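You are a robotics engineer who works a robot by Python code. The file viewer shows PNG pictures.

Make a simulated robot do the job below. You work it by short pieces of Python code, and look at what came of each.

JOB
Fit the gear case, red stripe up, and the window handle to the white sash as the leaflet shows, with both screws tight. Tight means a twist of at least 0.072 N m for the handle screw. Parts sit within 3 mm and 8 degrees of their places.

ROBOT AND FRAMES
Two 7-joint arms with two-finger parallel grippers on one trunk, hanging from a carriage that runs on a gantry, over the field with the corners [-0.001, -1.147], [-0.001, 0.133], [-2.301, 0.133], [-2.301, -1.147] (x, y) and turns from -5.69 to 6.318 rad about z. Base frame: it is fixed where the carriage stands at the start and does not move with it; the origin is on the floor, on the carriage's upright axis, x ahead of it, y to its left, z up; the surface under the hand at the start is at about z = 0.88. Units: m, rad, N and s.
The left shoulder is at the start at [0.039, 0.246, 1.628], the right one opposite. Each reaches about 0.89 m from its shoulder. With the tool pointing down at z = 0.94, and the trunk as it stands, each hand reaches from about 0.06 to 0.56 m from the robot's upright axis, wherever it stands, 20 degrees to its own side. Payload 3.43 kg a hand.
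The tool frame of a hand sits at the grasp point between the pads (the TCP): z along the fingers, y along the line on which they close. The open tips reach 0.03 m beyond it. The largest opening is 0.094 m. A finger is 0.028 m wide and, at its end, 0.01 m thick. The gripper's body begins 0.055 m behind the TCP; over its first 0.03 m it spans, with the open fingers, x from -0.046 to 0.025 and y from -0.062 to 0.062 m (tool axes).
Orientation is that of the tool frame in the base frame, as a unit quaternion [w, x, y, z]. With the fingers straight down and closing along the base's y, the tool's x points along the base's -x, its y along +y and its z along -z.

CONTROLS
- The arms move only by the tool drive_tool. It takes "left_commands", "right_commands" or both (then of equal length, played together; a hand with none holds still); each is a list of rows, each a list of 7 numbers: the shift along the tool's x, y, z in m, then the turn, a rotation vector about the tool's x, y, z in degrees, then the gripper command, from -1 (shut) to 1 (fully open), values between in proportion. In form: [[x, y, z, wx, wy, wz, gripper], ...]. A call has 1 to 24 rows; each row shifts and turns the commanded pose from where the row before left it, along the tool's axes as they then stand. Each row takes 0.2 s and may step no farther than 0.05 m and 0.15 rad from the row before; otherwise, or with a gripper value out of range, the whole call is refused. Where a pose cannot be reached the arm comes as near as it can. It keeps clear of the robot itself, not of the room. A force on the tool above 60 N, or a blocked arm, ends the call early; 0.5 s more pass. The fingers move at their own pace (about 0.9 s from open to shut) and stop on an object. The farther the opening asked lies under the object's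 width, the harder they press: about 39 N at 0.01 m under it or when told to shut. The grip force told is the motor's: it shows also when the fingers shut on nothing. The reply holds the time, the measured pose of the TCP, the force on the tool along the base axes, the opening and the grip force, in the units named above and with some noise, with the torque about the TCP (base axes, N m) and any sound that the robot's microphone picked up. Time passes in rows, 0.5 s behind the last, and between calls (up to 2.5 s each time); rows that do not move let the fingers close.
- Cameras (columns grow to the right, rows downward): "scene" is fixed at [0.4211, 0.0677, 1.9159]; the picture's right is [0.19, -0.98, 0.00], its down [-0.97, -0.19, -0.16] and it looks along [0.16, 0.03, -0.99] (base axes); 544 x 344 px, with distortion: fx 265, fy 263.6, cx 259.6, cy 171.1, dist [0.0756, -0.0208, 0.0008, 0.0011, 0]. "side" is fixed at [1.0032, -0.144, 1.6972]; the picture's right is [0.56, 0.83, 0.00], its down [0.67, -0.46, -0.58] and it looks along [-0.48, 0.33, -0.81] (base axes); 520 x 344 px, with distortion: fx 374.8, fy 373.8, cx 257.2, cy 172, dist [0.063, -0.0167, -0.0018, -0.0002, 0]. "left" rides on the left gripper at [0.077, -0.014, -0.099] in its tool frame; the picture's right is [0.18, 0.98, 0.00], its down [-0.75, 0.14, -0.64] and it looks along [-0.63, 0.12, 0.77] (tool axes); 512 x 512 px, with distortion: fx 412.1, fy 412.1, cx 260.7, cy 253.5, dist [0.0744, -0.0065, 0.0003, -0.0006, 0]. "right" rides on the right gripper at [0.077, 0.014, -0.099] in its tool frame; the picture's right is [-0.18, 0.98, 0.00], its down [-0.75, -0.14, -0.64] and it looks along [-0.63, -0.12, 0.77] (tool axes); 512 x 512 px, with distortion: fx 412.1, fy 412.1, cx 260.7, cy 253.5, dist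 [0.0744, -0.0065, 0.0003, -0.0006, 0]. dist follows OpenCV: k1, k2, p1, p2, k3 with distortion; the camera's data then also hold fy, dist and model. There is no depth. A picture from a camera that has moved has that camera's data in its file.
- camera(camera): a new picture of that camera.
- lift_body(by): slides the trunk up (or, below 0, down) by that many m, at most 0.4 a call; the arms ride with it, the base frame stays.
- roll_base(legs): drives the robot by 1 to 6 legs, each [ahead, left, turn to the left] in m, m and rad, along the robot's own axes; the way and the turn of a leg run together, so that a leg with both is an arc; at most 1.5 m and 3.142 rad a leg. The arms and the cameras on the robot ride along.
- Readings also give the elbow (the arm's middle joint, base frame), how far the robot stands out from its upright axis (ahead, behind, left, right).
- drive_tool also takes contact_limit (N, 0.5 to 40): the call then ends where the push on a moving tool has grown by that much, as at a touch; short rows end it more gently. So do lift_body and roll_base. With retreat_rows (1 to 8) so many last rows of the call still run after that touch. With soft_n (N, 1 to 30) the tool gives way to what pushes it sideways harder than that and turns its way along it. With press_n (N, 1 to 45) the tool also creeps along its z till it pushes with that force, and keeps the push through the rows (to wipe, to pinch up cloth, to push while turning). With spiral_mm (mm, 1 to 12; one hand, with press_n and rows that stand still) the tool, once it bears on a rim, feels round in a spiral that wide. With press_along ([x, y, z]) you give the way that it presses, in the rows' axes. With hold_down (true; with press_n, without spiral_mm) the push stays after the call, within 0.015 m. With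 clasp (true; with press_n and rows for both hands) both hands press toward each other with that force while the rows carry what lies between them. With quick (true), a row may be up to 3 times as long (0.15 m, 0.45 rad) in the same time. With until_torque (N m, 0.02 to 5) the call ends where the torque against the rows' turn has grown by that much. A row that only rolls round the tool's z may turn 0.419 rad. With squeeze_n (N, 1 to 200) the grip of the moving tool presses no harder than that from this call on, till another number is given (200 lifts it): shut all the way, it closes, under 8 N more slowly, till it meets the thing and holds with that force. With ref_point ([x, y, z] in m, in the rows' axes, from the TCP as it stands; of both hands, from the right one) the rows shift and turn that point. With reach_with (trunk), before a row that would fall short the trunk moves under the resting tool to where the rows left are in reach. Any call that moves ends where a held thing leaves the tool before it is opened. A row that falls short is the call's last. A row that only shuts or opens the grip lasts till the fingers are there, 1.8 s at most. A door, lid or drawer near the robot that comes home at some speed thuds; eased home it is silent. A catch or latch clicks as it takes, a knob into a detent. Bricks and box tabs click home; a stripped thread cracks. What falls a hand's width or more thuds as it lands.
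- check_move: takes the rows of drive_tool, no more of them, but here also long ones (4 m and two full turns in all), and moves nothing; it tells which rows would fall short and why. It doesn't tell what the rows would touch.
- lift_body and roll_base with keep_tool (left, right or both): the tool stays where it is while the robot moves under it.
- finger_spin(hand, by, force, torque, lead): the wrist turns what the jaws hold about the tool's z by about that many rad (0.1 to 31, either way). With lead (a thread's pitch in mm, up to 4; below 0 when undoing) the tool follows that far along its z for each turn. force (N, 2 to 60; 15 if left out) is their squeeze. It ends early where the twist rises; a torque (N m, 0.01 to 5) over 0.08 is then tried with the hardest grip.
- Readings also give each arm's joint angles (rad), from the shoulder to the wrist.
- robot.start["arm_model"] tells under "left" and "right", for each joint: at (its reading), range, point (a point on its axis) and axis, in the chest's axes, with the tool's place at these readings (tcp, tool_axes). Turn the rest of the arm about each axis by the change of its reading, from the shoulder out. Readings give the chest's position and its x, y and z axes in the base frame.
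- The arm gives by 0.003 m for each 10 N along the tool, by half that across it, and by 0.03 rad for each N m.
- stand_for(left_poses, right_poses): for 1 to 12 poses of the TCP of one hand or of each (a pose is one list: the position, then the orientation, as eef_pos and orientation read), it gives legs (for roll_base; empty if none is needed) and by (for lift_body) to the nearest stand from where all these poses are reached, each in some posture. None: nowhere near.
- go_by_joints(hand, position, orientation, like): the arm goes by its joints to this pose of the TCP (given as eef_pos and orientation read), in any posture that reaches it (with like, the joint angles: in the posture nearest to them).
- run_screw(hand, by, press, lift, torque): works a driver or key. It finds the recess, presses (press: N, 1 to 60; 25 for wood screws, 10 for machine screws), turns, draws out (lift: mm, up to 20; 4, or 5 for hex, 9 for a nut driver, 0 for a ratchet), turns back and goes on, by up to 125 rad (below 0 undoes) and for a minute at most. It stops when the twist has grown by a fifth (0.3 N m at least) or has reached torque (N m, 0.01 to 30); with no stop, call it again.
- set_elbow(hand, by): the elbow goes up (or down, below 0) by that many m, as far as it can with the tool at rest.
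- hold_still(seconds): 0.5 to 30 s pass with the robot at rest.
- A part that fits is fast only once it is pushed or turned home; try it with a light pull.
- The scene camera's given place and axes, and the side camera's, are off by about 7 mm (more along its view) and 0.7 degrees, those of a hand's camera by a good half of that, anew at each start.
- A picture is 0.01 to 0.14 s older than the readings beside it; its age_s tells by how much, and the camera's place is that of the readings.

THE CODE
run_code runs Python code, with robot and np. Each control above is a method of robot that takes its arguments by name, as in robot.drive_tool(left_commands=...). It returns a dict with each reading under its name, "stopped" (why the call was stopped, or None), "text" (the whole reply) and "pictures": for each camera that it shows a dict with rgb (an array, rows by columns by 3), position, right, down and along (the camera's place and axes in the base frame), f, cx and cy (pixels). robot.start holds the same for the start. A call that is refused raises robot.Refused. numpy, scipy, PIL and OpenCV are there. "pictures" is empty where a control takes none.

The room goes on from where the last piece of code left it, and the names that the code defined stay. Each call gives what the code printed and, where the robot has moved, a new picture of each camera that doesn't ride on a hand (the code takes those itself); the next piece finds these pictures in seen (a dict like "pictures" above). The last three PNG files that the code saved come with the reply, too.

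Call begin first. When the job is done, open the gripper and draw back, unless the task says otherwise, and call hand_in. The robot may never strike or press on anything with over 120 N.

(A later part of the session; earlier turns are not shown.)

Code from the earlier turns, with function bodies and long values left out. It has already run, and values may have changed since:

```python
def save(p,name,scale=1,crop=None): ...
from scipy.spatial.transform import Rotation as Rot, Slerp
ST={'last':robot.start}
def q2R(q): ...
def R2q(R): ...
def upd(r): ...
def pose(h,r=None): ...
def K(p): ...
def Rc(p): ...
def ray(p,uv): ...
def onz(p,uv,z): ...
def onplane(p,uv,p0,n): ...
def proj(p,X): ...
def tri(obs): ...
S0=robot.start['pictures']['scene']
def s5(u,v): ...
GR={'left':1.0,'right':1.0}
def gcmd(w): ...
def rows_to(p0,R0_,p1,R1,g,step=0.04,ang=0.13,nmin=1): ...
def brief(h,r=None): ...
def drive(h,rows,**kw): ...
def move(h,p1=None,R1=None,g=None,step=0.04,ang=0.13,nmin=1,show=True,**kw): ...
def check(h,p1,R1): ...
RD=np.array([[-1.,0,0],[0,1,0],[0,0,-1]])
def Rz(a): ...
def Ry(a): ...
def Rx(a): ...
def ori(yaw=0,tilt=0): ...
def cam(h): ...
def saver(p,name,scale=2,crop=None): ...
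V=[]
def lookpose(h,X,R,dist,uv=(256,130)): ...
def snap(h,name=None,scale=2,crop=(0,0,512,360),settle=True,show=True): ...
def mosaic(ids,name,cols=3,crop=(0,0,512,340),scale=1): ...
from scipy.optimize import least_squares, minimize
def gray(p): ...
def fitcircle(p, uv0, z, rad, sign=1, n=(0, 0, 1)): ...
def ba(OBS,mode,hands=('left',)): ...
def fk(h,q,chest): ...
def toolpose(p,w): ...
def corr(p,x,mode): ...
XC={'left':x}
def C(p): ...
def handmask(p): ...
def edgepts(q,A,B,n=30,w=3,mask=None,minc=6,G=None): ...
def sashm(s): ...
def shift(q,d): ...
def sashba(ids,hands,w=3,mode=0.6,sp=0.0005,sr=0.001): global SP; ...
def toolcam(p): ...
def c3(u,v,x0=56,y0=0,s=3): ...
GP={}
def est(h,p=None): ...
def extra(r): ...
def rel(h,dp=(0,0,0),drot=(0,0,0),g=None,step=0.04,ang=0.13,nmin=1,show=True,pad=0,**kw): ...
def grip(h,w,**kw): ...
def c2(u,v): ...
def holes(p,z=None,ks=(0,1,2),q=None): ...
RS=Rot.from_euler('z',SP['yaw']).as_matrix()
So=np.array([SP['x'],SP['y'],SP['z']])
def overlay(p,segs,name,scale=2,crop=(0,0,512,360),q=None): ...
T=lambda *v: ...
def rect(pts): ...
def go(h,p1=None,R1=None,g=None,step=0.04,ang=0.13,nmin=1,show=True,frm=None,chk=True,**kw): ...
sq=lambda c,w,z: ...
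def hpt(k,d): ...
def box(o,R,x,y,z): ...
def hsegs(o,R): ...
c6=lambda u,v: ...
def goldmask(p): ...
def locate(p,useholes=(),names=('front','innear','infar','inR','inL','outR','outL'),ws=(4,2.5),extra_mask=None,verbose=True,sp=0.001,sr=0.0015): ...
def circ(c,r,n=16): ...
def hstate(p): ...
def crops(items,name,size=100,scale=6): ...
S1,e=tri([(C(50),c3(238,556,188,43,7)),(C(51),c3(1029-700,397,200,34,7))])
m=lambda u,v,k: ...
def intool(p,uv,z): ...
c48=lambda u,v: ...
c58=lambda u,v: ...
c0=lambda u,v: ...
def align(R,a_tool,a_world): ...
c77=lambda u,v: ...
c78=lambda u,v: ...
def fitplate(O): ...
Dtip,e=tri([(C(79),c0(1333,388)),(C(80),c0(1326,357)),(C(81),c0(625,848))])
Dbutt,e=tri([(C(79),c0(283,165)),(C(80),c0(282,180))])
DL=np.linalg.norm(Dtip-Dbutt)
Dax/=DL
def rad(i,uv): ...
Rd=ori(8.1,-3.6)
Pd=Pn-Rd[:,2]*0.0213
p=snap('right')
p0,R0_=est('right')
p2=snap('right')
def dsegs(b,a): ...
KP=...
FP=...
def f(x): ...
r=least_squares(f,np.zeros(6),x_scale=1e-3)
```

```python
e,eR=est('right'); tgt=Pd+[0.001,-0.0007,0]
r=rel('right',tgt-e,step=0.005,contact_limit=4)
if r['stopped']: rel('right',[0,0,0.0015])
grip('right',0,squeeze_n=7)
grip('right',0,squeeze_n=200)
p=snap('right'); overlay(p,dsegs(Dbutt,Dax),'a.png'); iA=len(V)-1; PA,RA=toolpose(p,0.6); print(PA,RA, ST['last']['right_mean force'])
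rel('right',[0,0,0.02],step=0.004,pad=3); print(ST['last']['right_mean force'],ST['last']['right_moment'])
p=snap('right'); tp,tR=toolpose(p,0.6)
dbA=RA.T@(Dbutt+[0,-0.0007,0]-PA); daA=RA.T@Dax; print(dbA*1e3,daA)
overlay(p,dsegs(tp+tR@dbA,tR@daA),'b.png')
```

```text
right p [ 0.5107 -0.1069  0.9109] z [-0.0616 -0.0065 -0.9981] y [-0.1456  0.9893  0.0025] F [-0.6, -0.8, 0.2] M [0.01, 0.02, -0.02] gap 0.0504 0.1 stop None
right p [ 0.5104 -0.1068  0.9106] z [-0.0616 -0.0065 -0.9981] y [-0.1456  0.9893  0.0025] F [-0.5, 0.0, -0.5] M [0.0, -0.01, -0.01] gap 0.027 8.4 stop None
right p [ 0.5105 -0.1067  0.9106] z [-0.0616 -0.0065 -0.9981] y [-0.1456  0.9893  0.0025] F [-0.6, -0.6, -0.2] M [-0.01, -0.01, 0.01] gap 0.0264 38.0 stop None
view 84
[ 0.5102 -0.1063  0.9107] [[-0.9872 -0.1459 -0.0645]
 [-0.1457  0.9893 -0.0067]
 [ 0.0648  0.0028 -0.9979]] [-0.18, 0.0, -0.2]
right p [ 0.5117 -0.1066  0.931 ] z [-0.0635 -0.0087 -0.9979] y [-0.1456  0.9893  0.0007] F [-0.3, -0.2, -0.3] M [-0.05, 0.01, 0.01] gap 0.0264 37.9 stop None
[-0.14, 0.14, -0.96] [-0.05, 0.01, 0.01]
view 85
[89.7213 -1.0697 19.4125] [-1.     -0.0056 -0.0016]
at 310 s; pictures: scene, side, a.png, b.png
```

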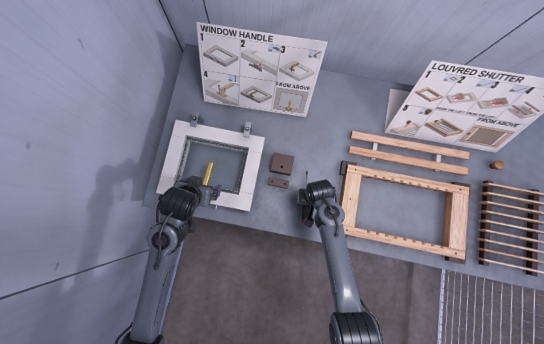

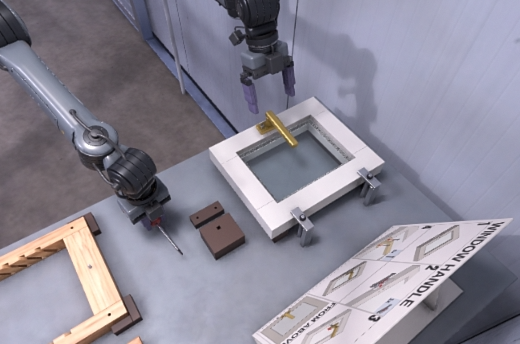

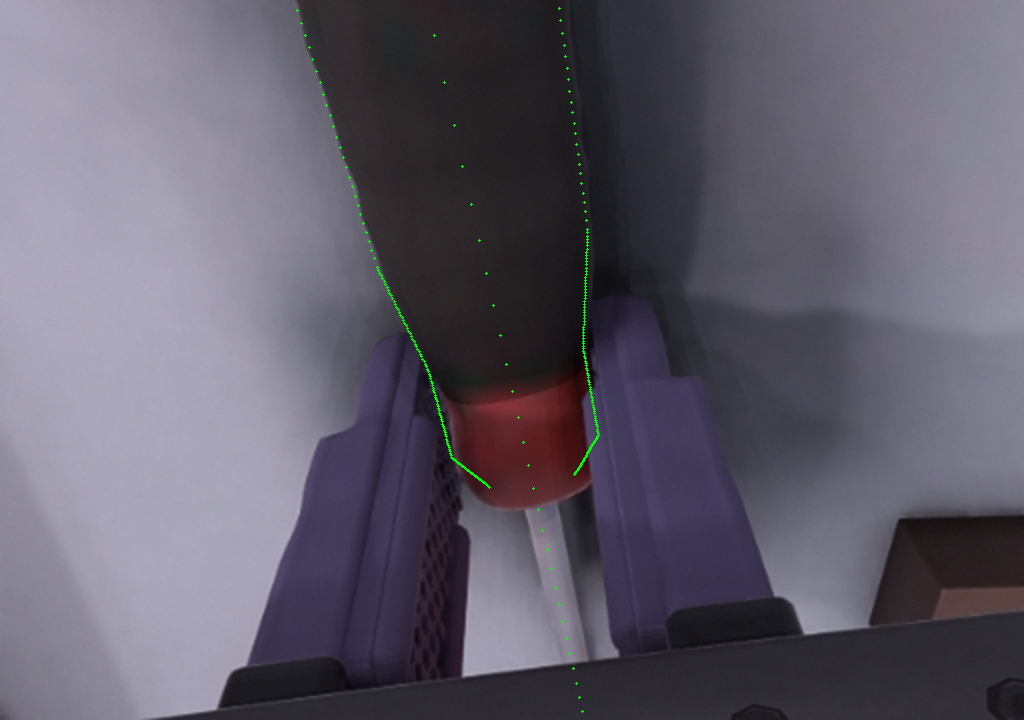

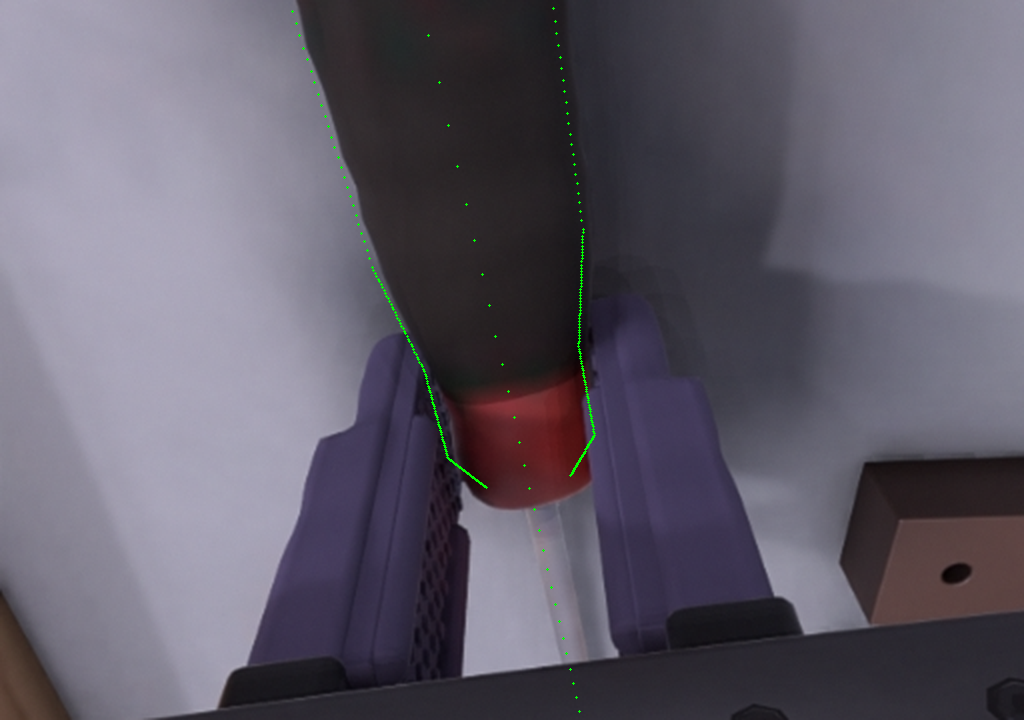

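```python
dbA=np.array([0.0905,0.0,0.020]); daA=np.array([-1.,0,0])
rel('right',[0,0,0.07],step=0.02)
W=Ry(-15)
RAh=W@ori(-90,-45); PAh=np.array([0.52,-0.045,1.08])
aH=RAh@daA; bH=PAh+RAh@dbA
RBh=W@Rx(-45)@RD; PBh=bH+aH*0.036; print(aH,RBh[:,2],bH,PBh,'tip',bH+aH*DL)
print(check('right',PAh,RAh))
print(check('left',PBh-aH*0.10,RBh))
```

```text
right p [ 0.5115 -0.1077  1.0017] z [-0.0635 -0.0087 -0.9979] y [-0.1456  0.9893  0.0007] F [1.0, 0.0, -0.8] M [-0.02, -0.03, -0.02] gap 0.0264 37.9 stop None
[ 0.183  -0.7071 -0.683 ] [ 0.183  -0.7071 -0.683 ] [0.5071 0.0331 1.1282] [0.5137 0.0077 1.1036] tip [ 0.5452 -0.1139  0.9861]
every row is in reach
left hand would fall short: row 2, 3 (row 2: the arm would meet the robot's body; short by 0.041 m and 0.175 rad; another posture of the arm reaches the last pose; with reach_with the robot looks for a place from which the rows are in reach)
at 311 s; pictures: scene, side
```

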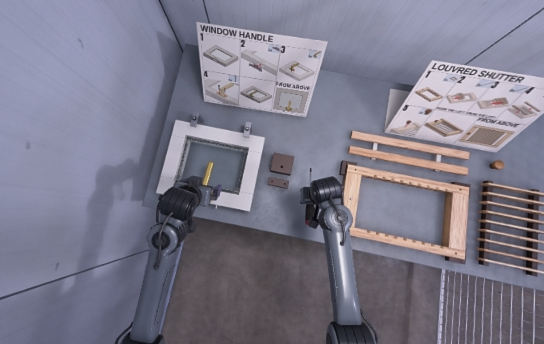

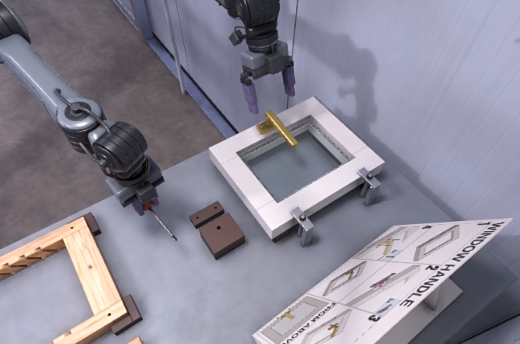

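```python
r=upd(robot.lift_body(by=0.068)); extra(r); print(r['chest position'],r['left_eef_pos'],r['right_eef_pos'])
def chain(h,poses,g=None):
    p0,R0_=est(h); rows=[]
    for P,R in poses:
        rows+=rows_to(p0,R0_,np.array(P),R,GR[h],0.08,0.3); p0,R0_=np.array(P),R
    return robot.check_move(**{h+'_commands':rows})['text']
for w,PA_ in [(15,[0.52,-0.045,1.08]),(25,[0.52,-0.02,1.08]),(25,[0.54,0.0,1.10]),(35,[0.54,-0.02,1.10])]:
    W=Ry(-w); RAh=W@ori(-90,-45); PAh=np.array(PA_); aH=RAh@daA; bH=PAh+RAh@dbA; RBh=W@Rx(-45)@RD; PBh=bH+aH*0.036
    print(w,PA_,chain('right',[(PAh,RAh)]),'|',chain('left',[(PBh-aH*0.10,RBh),(PBh,RBh)]))
```

```text
[-0.0017, 0.0163, 1.6246] [0.4703, 0.2514, 1.1668] [0.5113, -0.1073, 1.0695]
15 [0.52, -0.045, 1.08] every row is in reach | left hand would fall short: row 1, 2, 3, 4, 5 (row 1: the arm would meet the robot's body; short by 0.024 m and 0.105 rad; another posture of the arm reaches the last pose; with reach_with the robot looks for a place from which the rows are in reach)
25 [0.52, -0.02, 1.08] every row is in reach | left hand would fall short: row 2, 3 (row 2: the arm would meet the robot's body; short by 0.046 m and 0.262 rad; another posture of the arm reaches the last pose; with reach_with the robot looks for a place from which the rows are in reach)
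25 [0.54, 0.0, 1.1] every row is in reach | left hand would fall short: row 1, 2, 3, 4, 5 (row 1: the arm would meet the robot's body; short by 0.019 m and 0.122 rad; another posture of the arm reaches the last pose; with reach_with the robot looks for a place from which the rows are in reach)
35 [0.54, -0.02, 1.1] every row is in reach | every row is in reach
at 313 s; pictures: scene, side
```

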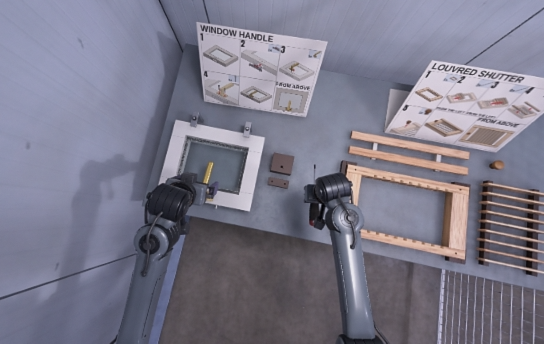

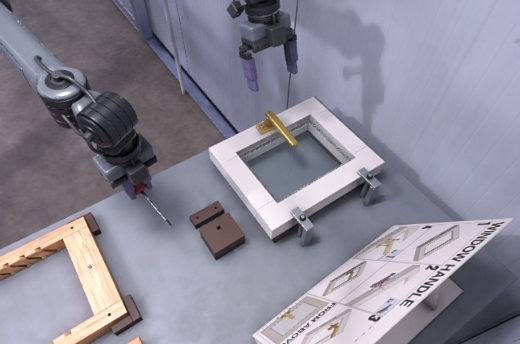

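```python
W=Ry(-35); RAh=W@ori(-90,-45); PAh=np.array([0.54,-0.02,1.10]); aH=RAh@daA; bH=PAh+RAh@dbA; RBh=W@Rx(-45)@RD; PBh=bH+aH*0.036
go('right',PAh,RAh,step=0.02,ang=0.1)
print(ST['last']['right_joint angles'],ST['last']['right_elbow'])
go('left',PBh-aH*0.09,RBh,g=gcmd(0.06),step=0.02,ang=0.1)
print(ST['last']['left_joint angles'],ST['last']['left_elbow'])
pl=snap('left'); pr=snap('right'); tp,tR=toolpose(pr,0.6)
overlay(pl,dsegs(tp+tR@dbA,tR@daA),'a.png'); overlay(pr,dsegs(tp+tR@dbA,tR@daA),'b.png')
```

```text
right p [ 0.5403 -0.0219  1.1005] z [ 0.4082  0.7107 -0.573 ] y [ 0.817  -0.0044  0.5766] F [0.2, 0.6, -1.1] M [-0.02, 0.02, 0.0] gap 0.0264 38.5 stop None
   err mm [ 0.3573 -1.6469  0.3239] deg [ 0.372  -0.1302 -0.0925]
[0.229, -0.19, 0.274, 1.133, -0.983, -0.719, 1.93] [0.1424, -0.1752, 1.3044]
left p [0.492  0.0951 1.1738] z [ 0.4079 -0.7046 -0.5806] y [ 0.4015  0.7096 -0.579 ] F [-0.2, -0.2, -0.2] M [-0.05, 0.02, 0.04] gap 0.0603 0.0 stop None
   err mm [ 0.6229 -0.8058  0.8207] deg [0.0893 0.0794 0.2785]
[0.077, -0.075, 0.201, 1.574, -1.264, -0.723, 0.829] [0.0961, 0.2467, 1.2861]
view 86
view 87
at 322 s; pictures: scene, side, a.png, b.png
```

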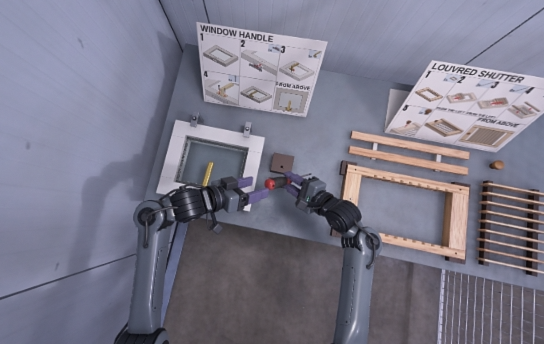

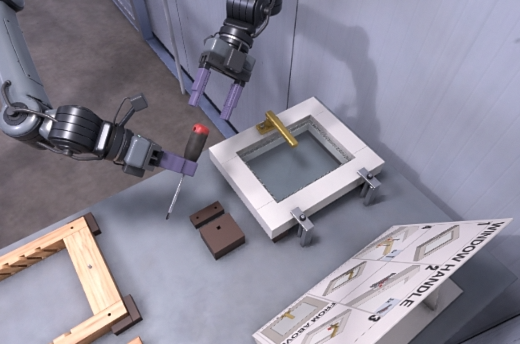

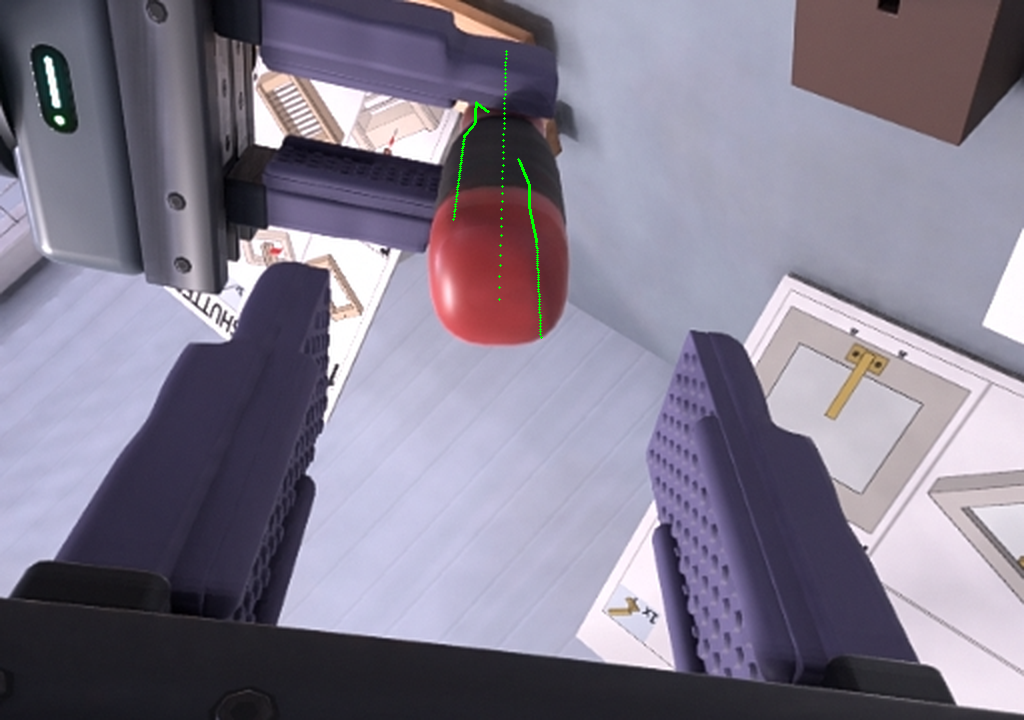

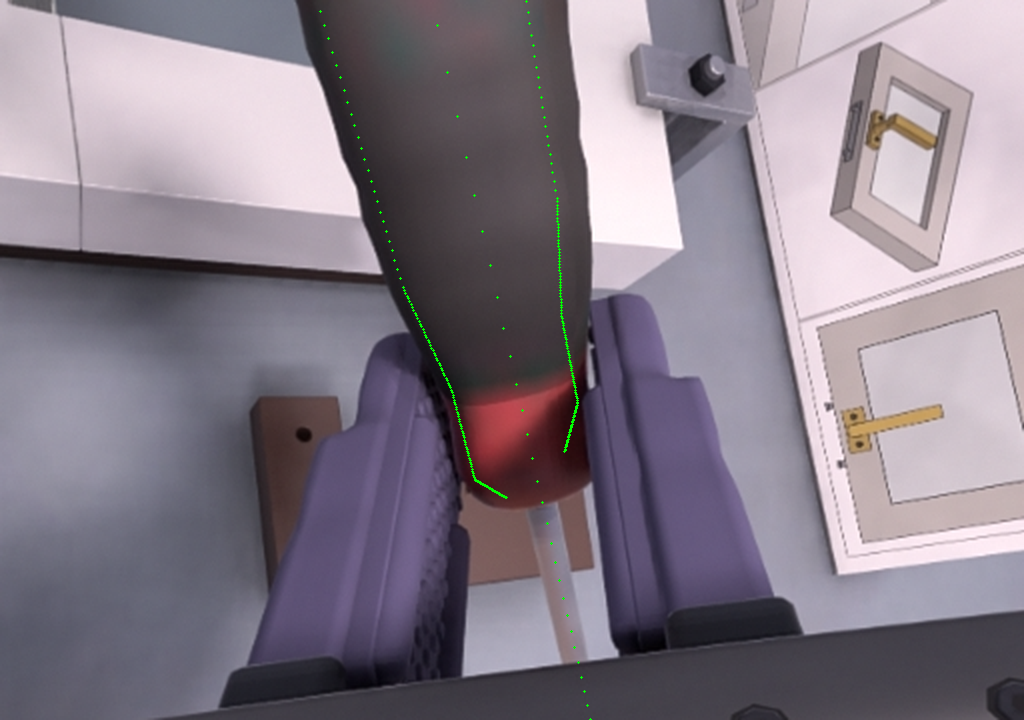

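```python
def drvA():
    tp,tR=est('right'); return tp+tR@dbA,tR@daA,tR
b,a,tRA=drvA()
xB=-np.sign(tRA[:,1]@RBh[:,0])*-tRA[:,1]; RB=np.c_[xB,np.cross(a,xB),a]; print(np.degrees(Rot.from_matrix(RB@RBh.T).as_rotvec()))
go('left',b+a*0.0,RB,step=0.012,contact_limit=4)
go('left',b+a*0.037,RB,step=0.008,contact_limit=4,g=gcmd(0.046))
pl=snap('left'); pr=snap('right'); 
save(pl,'a.png',3,(100,0,420,330)); save(pr,'b.png',3,(100,0,420,330))
tpB,tRB=toolpose(pl,0.6); b,a,_=drvA(); print(tRB.T@(b-tpB)*1e3,tRB.T@a)
```

```text
[ 0.2921 -0.128   0.0342]
left p [0.5129 0.0556 1.1423] z [ 0.404  -0.7071 -0.5804] y [ 0.4104  0.7071 -0.5758] F [-0.6, 0.0, -0.3] M [0.0, 0.01, 0.03] gap 0.0603 0.0 stop None
   err mm [-0.4055 -0.9918 -0.5793] deg [-0.111   0.0605 -0.3135]
left p [0.5265 0.0305 1.1203] z [ 0.4128 -0.7031 -0.5789] y [ 0.4085  0.7111 -0.5723] F [-0.3, 0.1, 0.8] M [0.01, 0.05, 0.01] gap 0.0464 0.1 stop None
   err mm [-0.7164  0.8746  0.1992] deg [-0.0004 -0.3981  0.1085]
view 88
view 89
[ -0.9689   0.3952 -36.1247] [ 0.0059 -0.0013  1.    ]
at 327 s; pictures: scene, side, a.png, b.png
```

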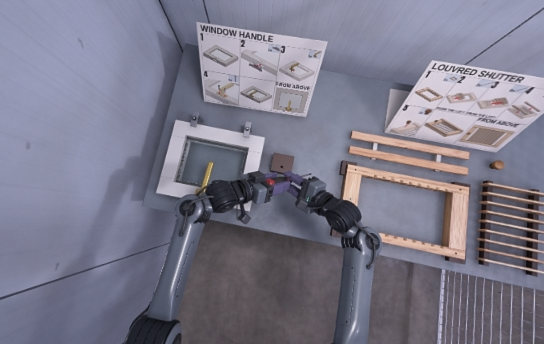

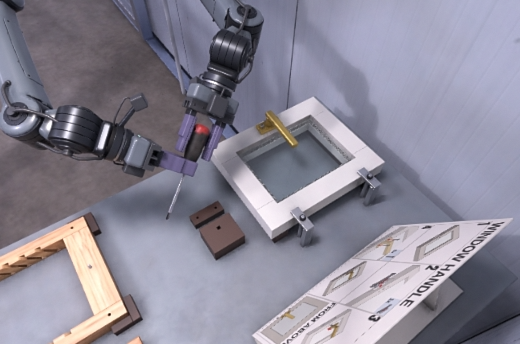

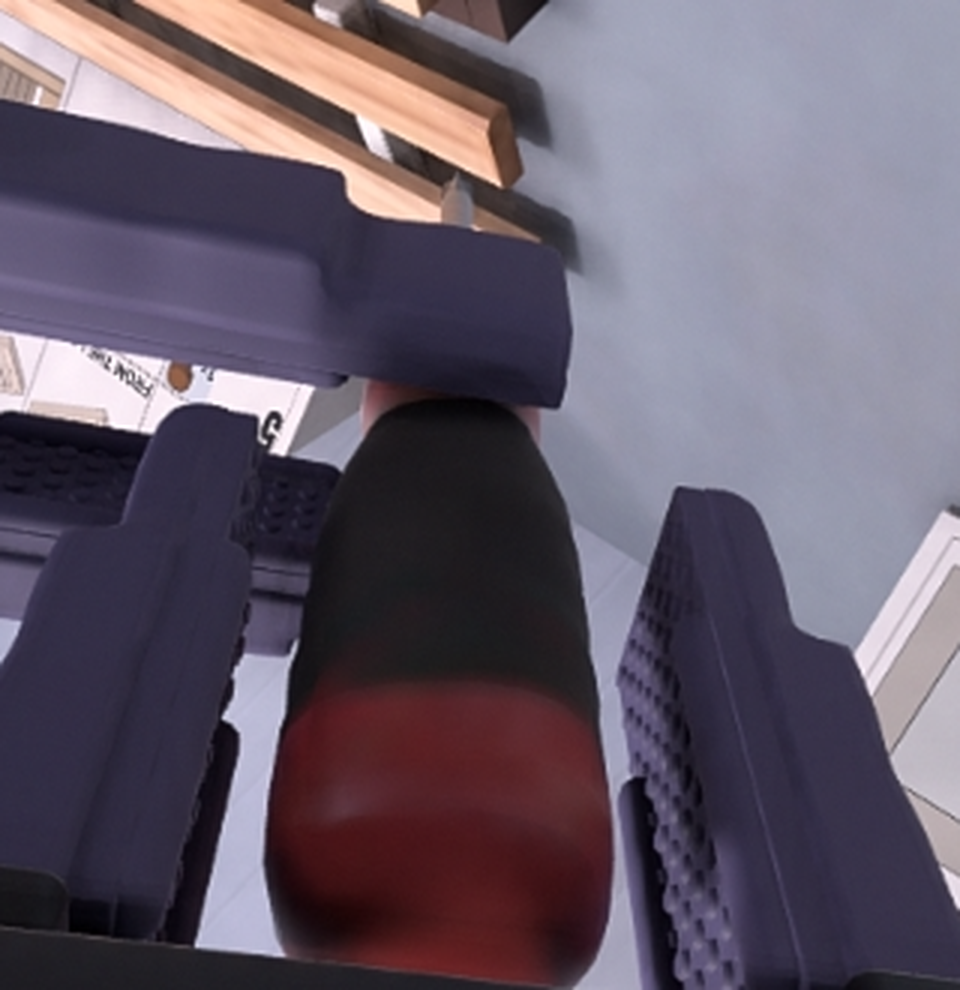

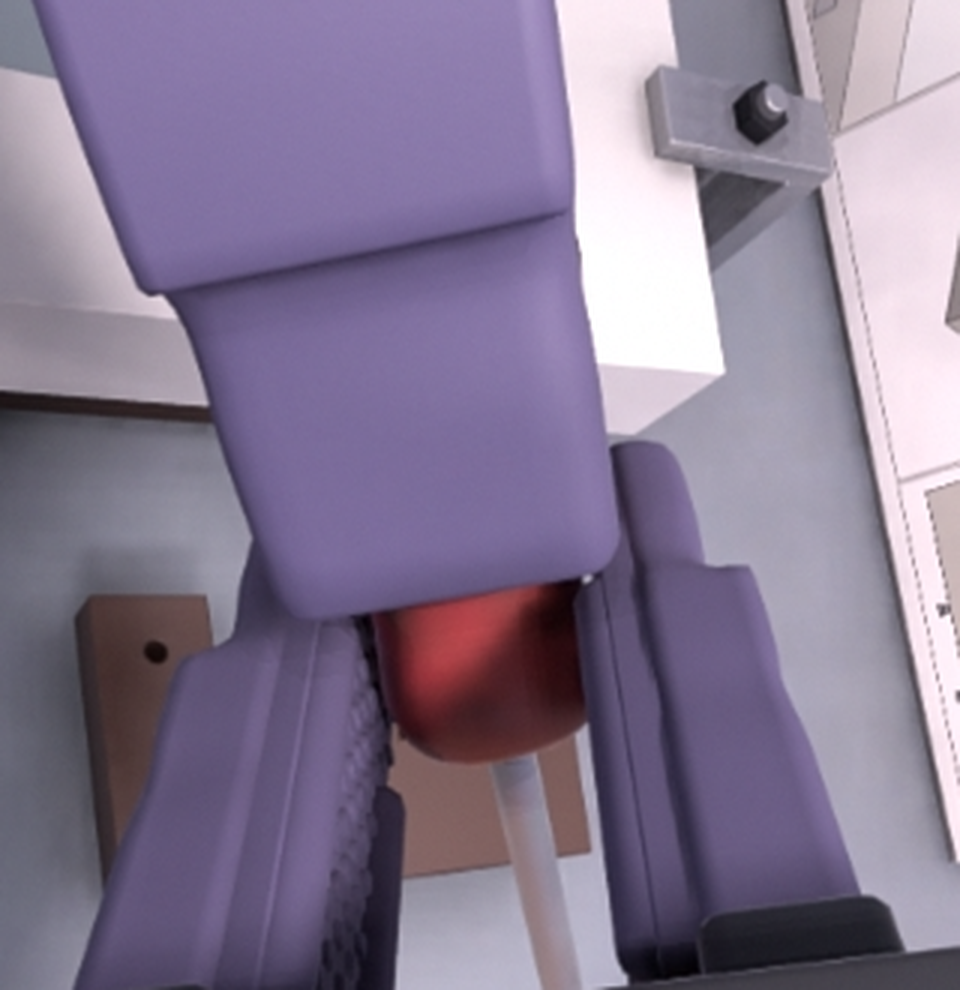

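```python
tcA=toolcam(V[89]); cc=lambda u,v:c3(u,v,100,0,3)
for uv,z in [((205,370),-0.010),((265,570),-0.010),((585,290),-0.010),((615,520),-0.010),((40,10),-0.016),((135,275),-0.016),((556,5),-0.016),((573,190),-0.016)]: print(uv,onplane(tcA,cc(*uv),[0,0,z],[0,0,1])*1e3)
print('driver in A')
for l_,r_ in [((297,5),(566,5)),((340,150),(581,120)),((385,280),(592,240)),((527,510),(557,505)),((560,655),(586,650))]:
    A_=onplane(tcA,c2(*l_),[0,0,0.02],[0,0,1]); B_=onplane(tcA,c2(*r_),[0,0,0.02],[0,0,1]); print((A_+B_)/2*1e3,np.linalg.norm(A_-B_)*1e3)
tcB=toolcam(V[88]); print('tip in B',onplane(tcB,cc(457,174),[0,0,0.1715],[0,0,1])*1e3)
for l_,r_ in [((266,840),(612,860)),((300,640),(591,660)),((332,490),(567,500)),((442,210),(474,212))]:
    A_=onplane(tcB,cc(*l_),[0,0,0],[1,0,0]); B_=onplane(tcB,cc(*r_),[0,0,0],[1,0,0]); print((A_+B_)/2*1e3,np.linalg.norm(A_-B_)*1e3)
print(tRA.T@tRB)
```

```text
(205, 370) [ 44.4399 -13.1515 -10.    ]
(265, 570) [ 26.9272 -13.9098 -10.    ]
(585, 290) [ 45.0785  15.9027 -10.    ]
(615, 520) [ 26.1471  15.9432 -10.    ]
(40, 10) [ 68.648  -13.6141 -16.    ]
(135, 275) [ 53.6188 -13.792  -16.    ]
(556, 5) [ 63.6237  16.166  -16.    ]
(573, 190) [ 53.5748  15.8201 -16.    ]
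driver in A
[60.5304 -0.0548 20.    ] 33.59039225047223
[45.3322 -0.2201 20.    ] 33.6430471706325
[27.3063 -0.2513 20.    ] 32.40641559916266
[-22.7797  -0.2411  20.    ] 5.879605180374353
[-65.9293  -0.5411  20.    ] 6.018475261146446
tip in B [  2.9667  -1.0624 171.5   ]
[  0.       0.0328 -22.5891] 31.485175566683473
[0.     0.0945 8.3656] 32.27126073923804
[ 0.      0.0802 43.0276] 31.734812874542566
[  0.      -0.2202 158.2465] 6.956954139689491
[[-0.0059  0.0013 -1.    ]
 [-1.      0.0036  0.0059]
 [ 0.0036  1.      0.0013]]
at 327 s; pictures: none, as the robot has not moved
```

```python
drive('left',[[0.0013,0,0.001,0,0.35,0,GR['left']]])
pl=snap('left'); pr=snap('right')
save(pl,'a.png',3,(100,0,420,330)); save(pr,'b.png',3,(100,0,420,330))
```

```text
view 90
view 91
at 329 s; pictures: scene, side, a.png, b.png
```

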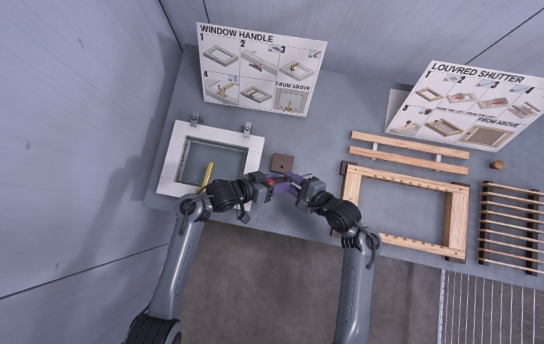

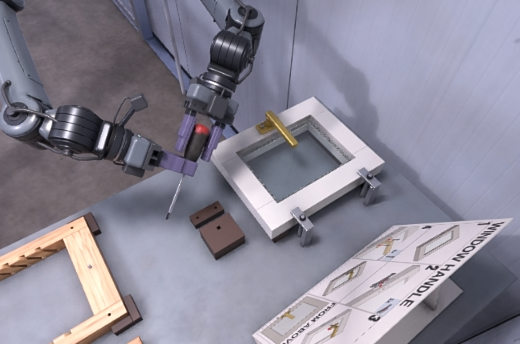

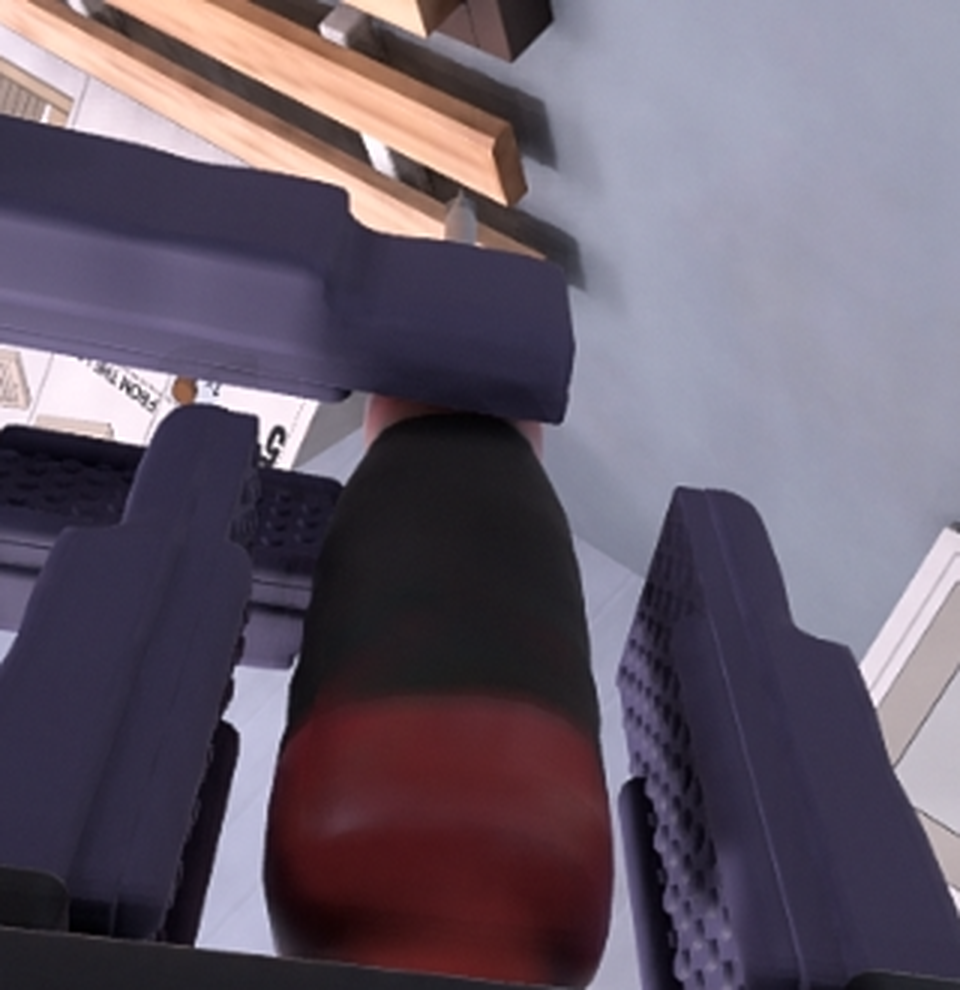

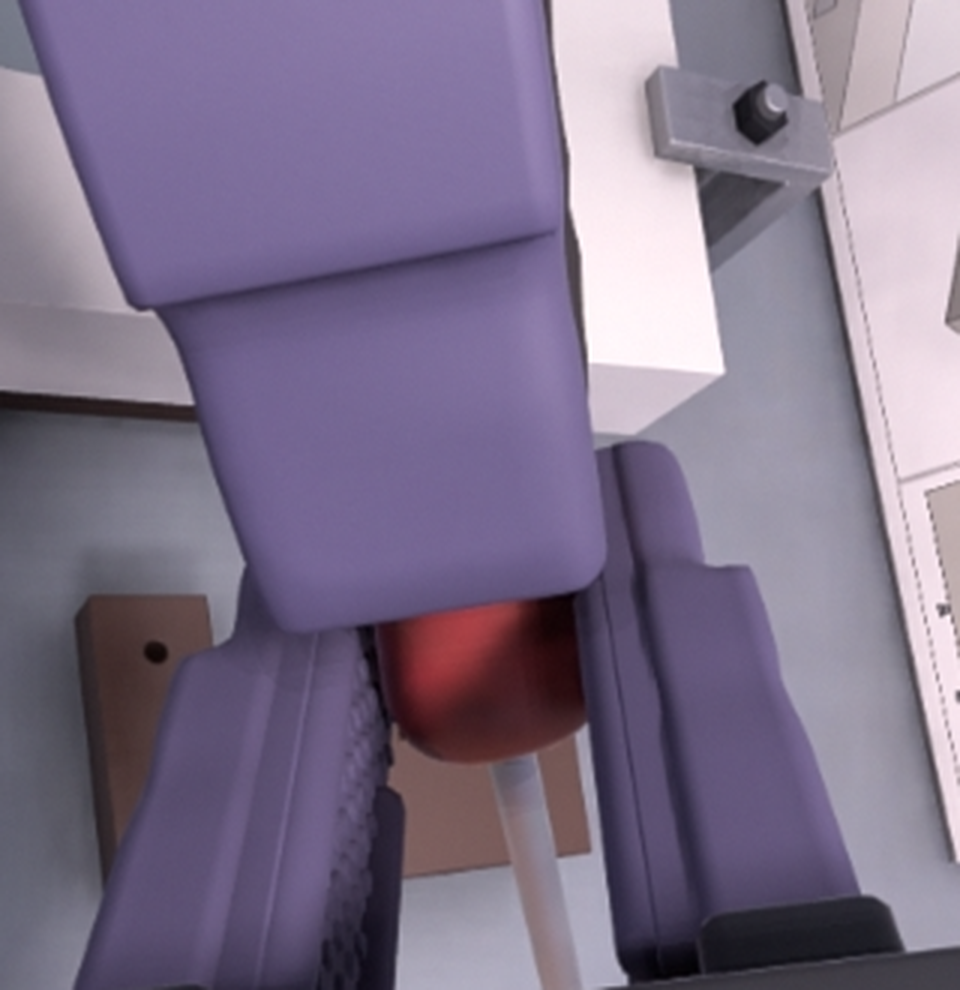

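```python
print('tip in B',onplane(tcB,cc(461,190),[0,0,0.1705],[0,0,1])*1e3)
grip('left',0,squeeze_n=7)
grip('left',0,squeeze_n=200); brief('right')
pl=snap('left'); pr=snap('right'); HA=toolpose(pr,0.6); HB=toolpose(pl,0.6); iHB=len(V)-2
print(ST['last']['left_mean force'],ST['last']['right_mean force'])
save(pl,'a.png',3,(100,0,420,330))
if ST['last']['left_finger_gap']>0.028 and ST['last']['left_finger_force']>30:
    grip('right',0.05)
    drive('right',[[0,0,-0.01,0,0,0,GR['right']]]*6); brief('right'); brief('left')
    pl=snap('left'); pr=snap('right')
    save(pl,'b.png',3,(100,0,420,330)); save(pr,'c.png',2,(0,0,512,360))
```

```text
tip in B [  0.4331   0.2118 170.5   ]
left p [0.5272 0.0299 1.1203] z [ 0.3995 -0.7079 -0.5825] y [ 0.4069  0.7063 -0.5792] F [-1.0, 0.8, 1.2] M [-0.05, 0.13, 0.06] gap 0.0308 9.3 stop None
left p [0.5273 0.0298 1.1207] z [ 0.3991 -0.7068 -0.5841] y [ 0.3951  0.7074 -0.586 ] F [0.4, -0.7, 0.5] M [-0.31, 0.33, 0.2] gap 0.0303 36.0 stop None
right p [ 0.5412 -0.0193  1.1001] z [ 0.4096  0.7115 -0.571 ] y [ 0.8165 -0.0067  0.5773] F [0.3, 0.1, -1.4] M [0.26, -0.33, -0.18] gap 0.0264 37.8 stop None
view 92
view 93
[1.47, -0.08, 0.36] [-1.07, -0.13, -1.37]
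right p [ 0.5396 -0.0206  1.1006] z [ 0.4064  0.7086 -0.5768] y [0.8168 0.0012 0.5769] F [-0.3, -0.3, 0.2] M [0.02, 0.02, -0.02] gap 0.0506 0.0 stop None
right p [ 0.5152 -0.0629  1.134 ] z [ 0.4042  0.707  -0.5803] y [0.818  0.0044 0.5752] F [-0.8, -0.4, -0.7] M [-0.01, -0.02, 0.03] gap 0.0506 0.1 stop None
left p [0.5272 0.03   1.1202] z [ 0.4022 -0.7026 -0.5871] y [ 0.4076  0.7115 -0.5723] F [-0.5, 0.1, 0.6] M [0.07, 0.0, -0.01] gap 0.03 34.8 stop None
view 94
view 95
at 337 s; pictures: scene, side, a.png, b.png, c.png
```

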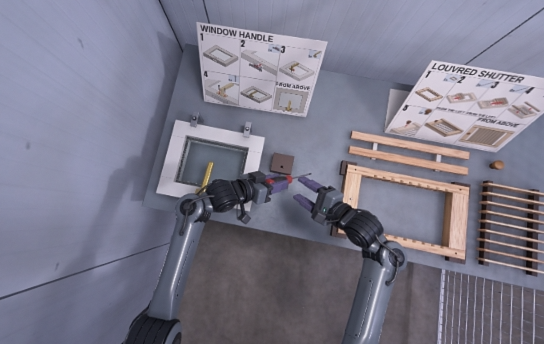

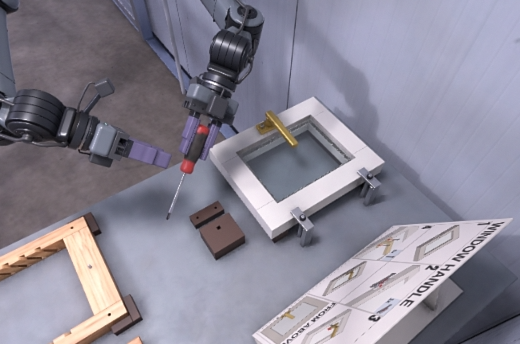

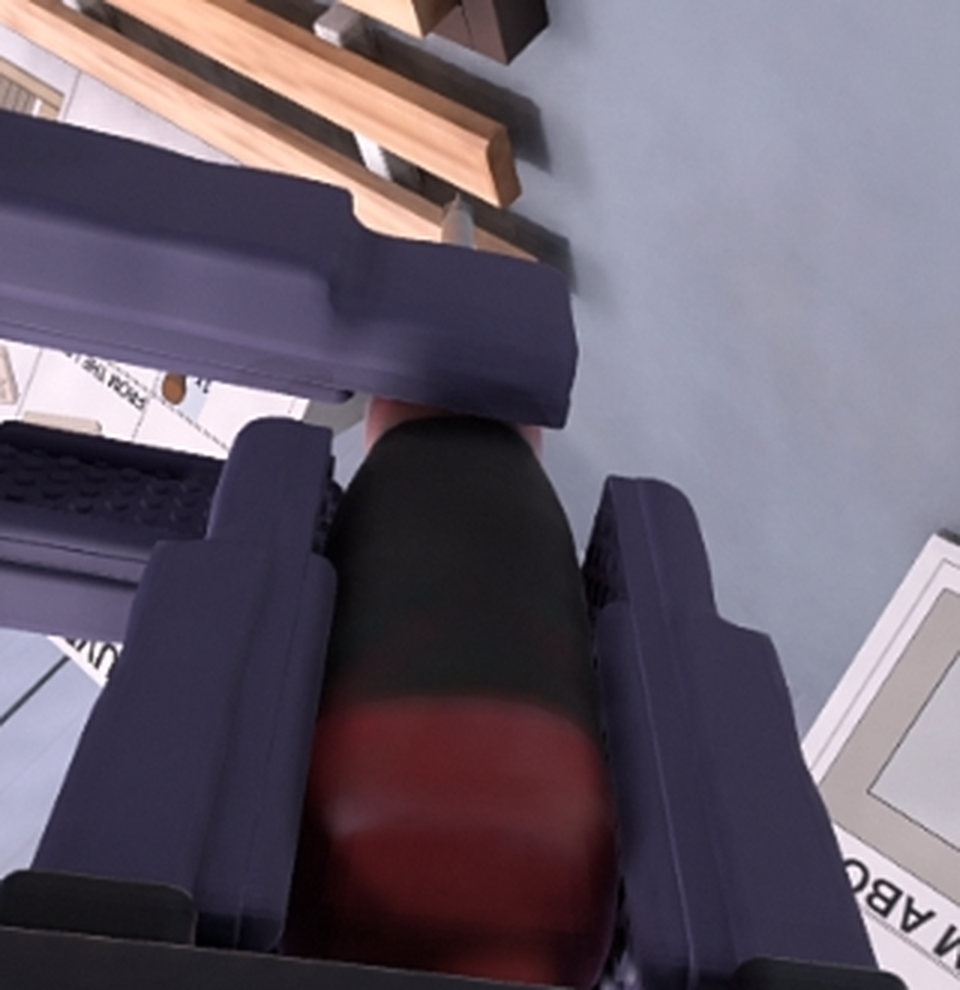

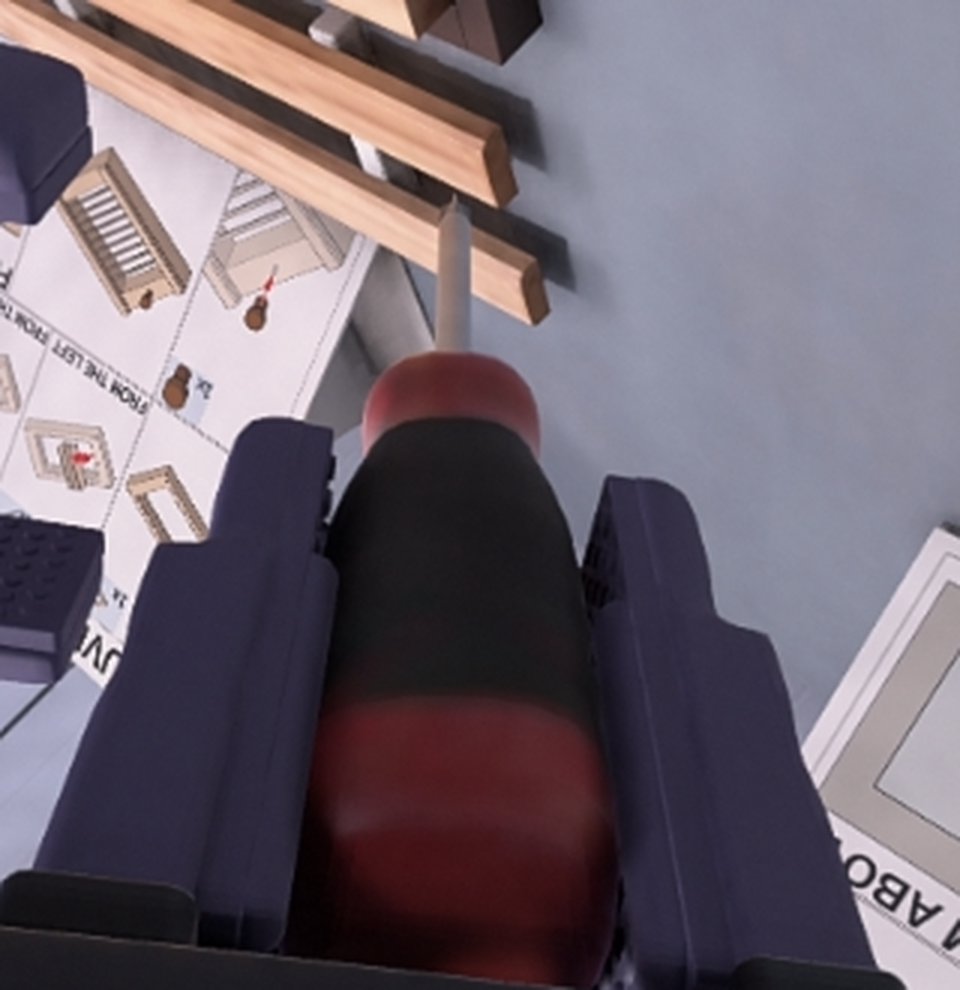

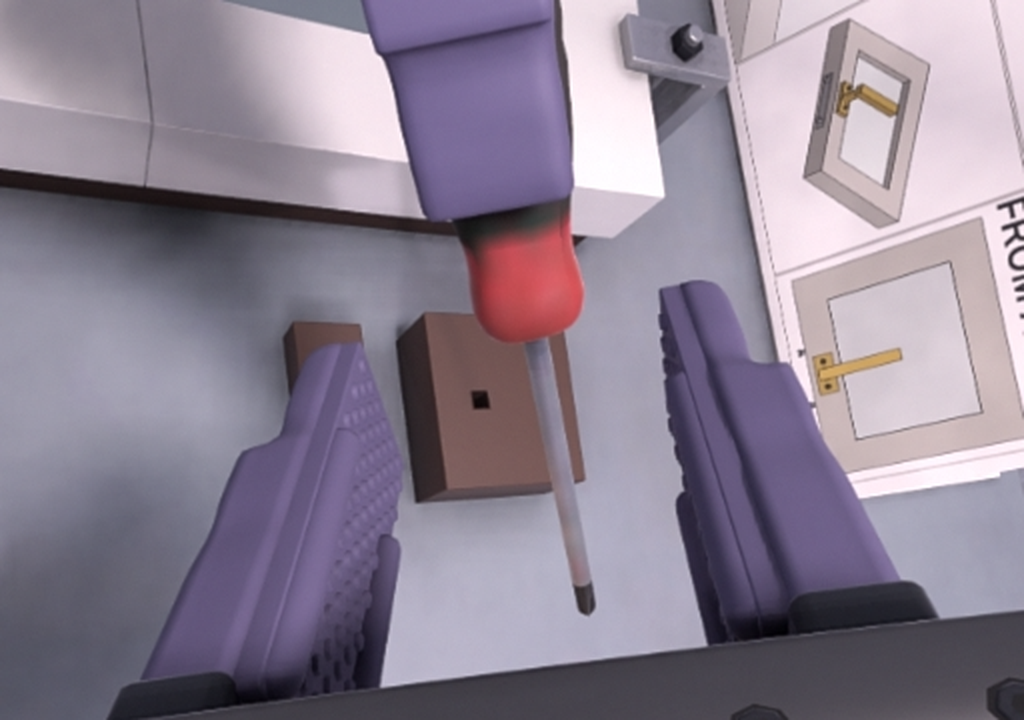

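```python
X,e=tri([(C(94),cc(456,194)),(C(95),c2(587,614))]); tp,tR=toolpose(V[94],0.6); print(tR.T@(X-tp)*1e3,e)
print(onplane(tcB,cc(456,194),[0,0,0.1705],[0,0,1])*1e3)
go('right',[0.47,-0.17,1.15],W@ori(-90,-45),step=0.03)
go('right',[0.47,-0.25,1.12],ori(0,15),step=0.03,ang=0.12)
print(ST['last']['right_joint angles'],ST['last']['right_elbow'])
go('left',[0.52,0.15,1.21],ori(0,25),step=0.02,ang=0.08)
print(ST['last']['left_joint angles'],ST['last']['left_elbow'])
r=upd(robot.roll_base(legs=[[-0.13,-0.05,0]])); extra(r); print(r['robot x, y, heading'],r['chest position'],r['left_eef_pos'])
```

```text
[ -1.0607  -0.4817 170.8403] [0.0004759850422594606, 0.0004759850422594281]
[ -0.5019  -0.6712 170.5   ]
right p [ 0.4691 -0.1702  1.1501] z [ 0.4056  0.7079 -0.5782] y [0.8174 0.0021 0.576 ] F [0.1, 0.1, 0.7] M [0.01, 0.0, -0.02] gap 0.0506 0.0 stop None
   err mm [-1.4403 -0.5943  0.3327] deg [ 0.073  -0.0832  0.1855]
right p [ 0.4709 -0.2501  1.1202] z [ 0.2558 -0.0003 -0.9667] y [0.002  1.     0.0003] F [0.4, 0.1, 0.1] M [-0.02, -0.02, 0.01] gap 0.0506 0.1 stop None
   err mm [0.3512 0.3176 0.1228] deg [ 0.0278  0.1147 -0.0977]
[0.37, 0.67, -0.604, 1.618, -1.196, -0.911, 1.777] [0.1604, -0.4278, 1.3771]
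left p [0.5208 0.1492 1.2098] z [ 0.4237 -0.0011 -0.9058] y [-0.0035  1.     -0.0028] F [0.0, 0.5, -0.8] M [-0.01, 0.04, 0.01] gap 0.03 35.0 stop None
   err mm [-0.6518 -1.4797 -1.672 ] deg [-0.2251 -0.0265  0.1825]
[0.168, 0.122, -0.312, 1.798, -0.433, -1.497, 0.771] [0.124, 0.296, 1.2957]
[-0.1303, -0.0341, -0.002] [-0.13, -0.0338, 1.6241] [0.3919, 0.0979, 1.2089]
at 345 s; pictures: scene, side
```

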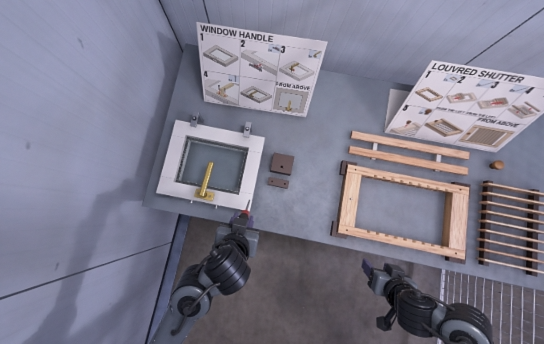

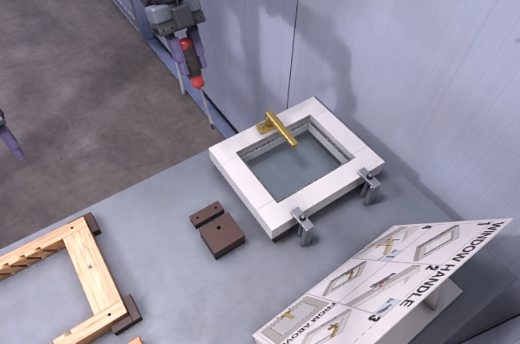

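```python
dtip=np.array([-0.0007,-0.0005,0.1707])
hR_=T(-0.0009,-0.0212,0.0177); hL_=T(0.0023,0.0222,0.018)
Rv=ori(0,0)
go('left',hR_+[0,-0.01,0.03]-Rv@dtip,Rv,step=0.02,ang=0.08)
go('left',hR_+[0,0,0.012]-Rv@dtip,Rv,step=0.008)
p=snap('left'); q,tp,tR=locate(p); print(RS.T@(tp+tR@dtip-So)*1e3); print(ST['last']['text'])
for s in(1,-1): print(robot.check_move(left_commands=[[0,0,0,0,0,s*20,-1]]*7)['text'])
save(p,'a.png',3,(0,0,512,330)); save(p,'b.png',10,(200,20,330,120))
```

```text
left p [0.4539 0.2326 1.1781] z [ 0.002 -0.    -1.   ] y [0.004 1.    0.   ] F [-0.1, -0.4, -0.7] M [0.0, -0.01, 0.0] gap 0.03 35.0 stop None
   err mm [0.2676 0.2386 1.4943] deg [ 0.014  -0.0441 -0.2019]
left p [0.4518 0.2421 1.1595] z [-0.002 -0.    -1.   ] y [-0.006  1.     0.   ] F [-0.2, 0.3, -1.2] M [-0.01, 0.01, 0.0] gap 0.03 35.0 stop None
   err mm [-0.49   -0.5938 -0.6816] deg [-0.0609  0.0904  0.3678]
view 96
locate d [ 0.422   0.841   0.3101 -1.178   0.1312 -0.0441] sd [0.2097 0.3102 0.157 ] {'front': 22, 'innear': 34, 'inR': 40, 'inL': 27, 'outR': 36, 'outL': 31} rms 0.28
[ -1.0547 -21.2922  29.4381]
time_s: 349.3
left_eef_pos: [0.4518, 0.2421, 1.1596]
left_orientation: [0.0, -0.002, 1.0, 0.0]
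left_wrist_force: [0.3, 0.1, -1.0]
left_mean force: [-0.11, 0.03, -0.94]
left_moment: [-0.01, -0.04, 0.01]
left_finger_gap: 0.03
left_finger_force: 34.8
left_joint angles: [0.496, 0.023, 0.168, 1.185, -0.51, -1.693, 0.358]
left_elbow: [0.0969, 0.2243, 1.3398]
right_eef_pos: [0.3391, -0.3007, 1.1202]
right_orientation: [0.13, 0.002, 0.992, 0.001]
right_wrist_force: [-0.2, -0.5, -0.1]
right_mean force: [0.08, -0.02, 0.52]
right_moment: [-0.02, 0.0, -0.01]
right_finger_gap: 0.0506
right_finger_force: 0.1
right_joint angles: [0.368, 0.67, -0.604, 1.618, -1.197, -0.911, 1.78]
right_elbow: [0.0312, -0.4778, 1.3742]
trunk travel left (down, up): [-0.777, 0.004]
robot x, y, heading: [-0.1342, -0.0336, -0.0]
stands out: [0.631, 0.094, 0.353, 0.527]
chest position: [-0.1305, -0.0339, 1.6241]
chest axes: [[1.0, -0.0027, -0.0001], [0.0027, 1.0, 0.0], [0.0001, 0.0, 1.0]]
every row is in reach
every row is in reach
at 349 s; pictures: scene, side, a.png, b.png
```

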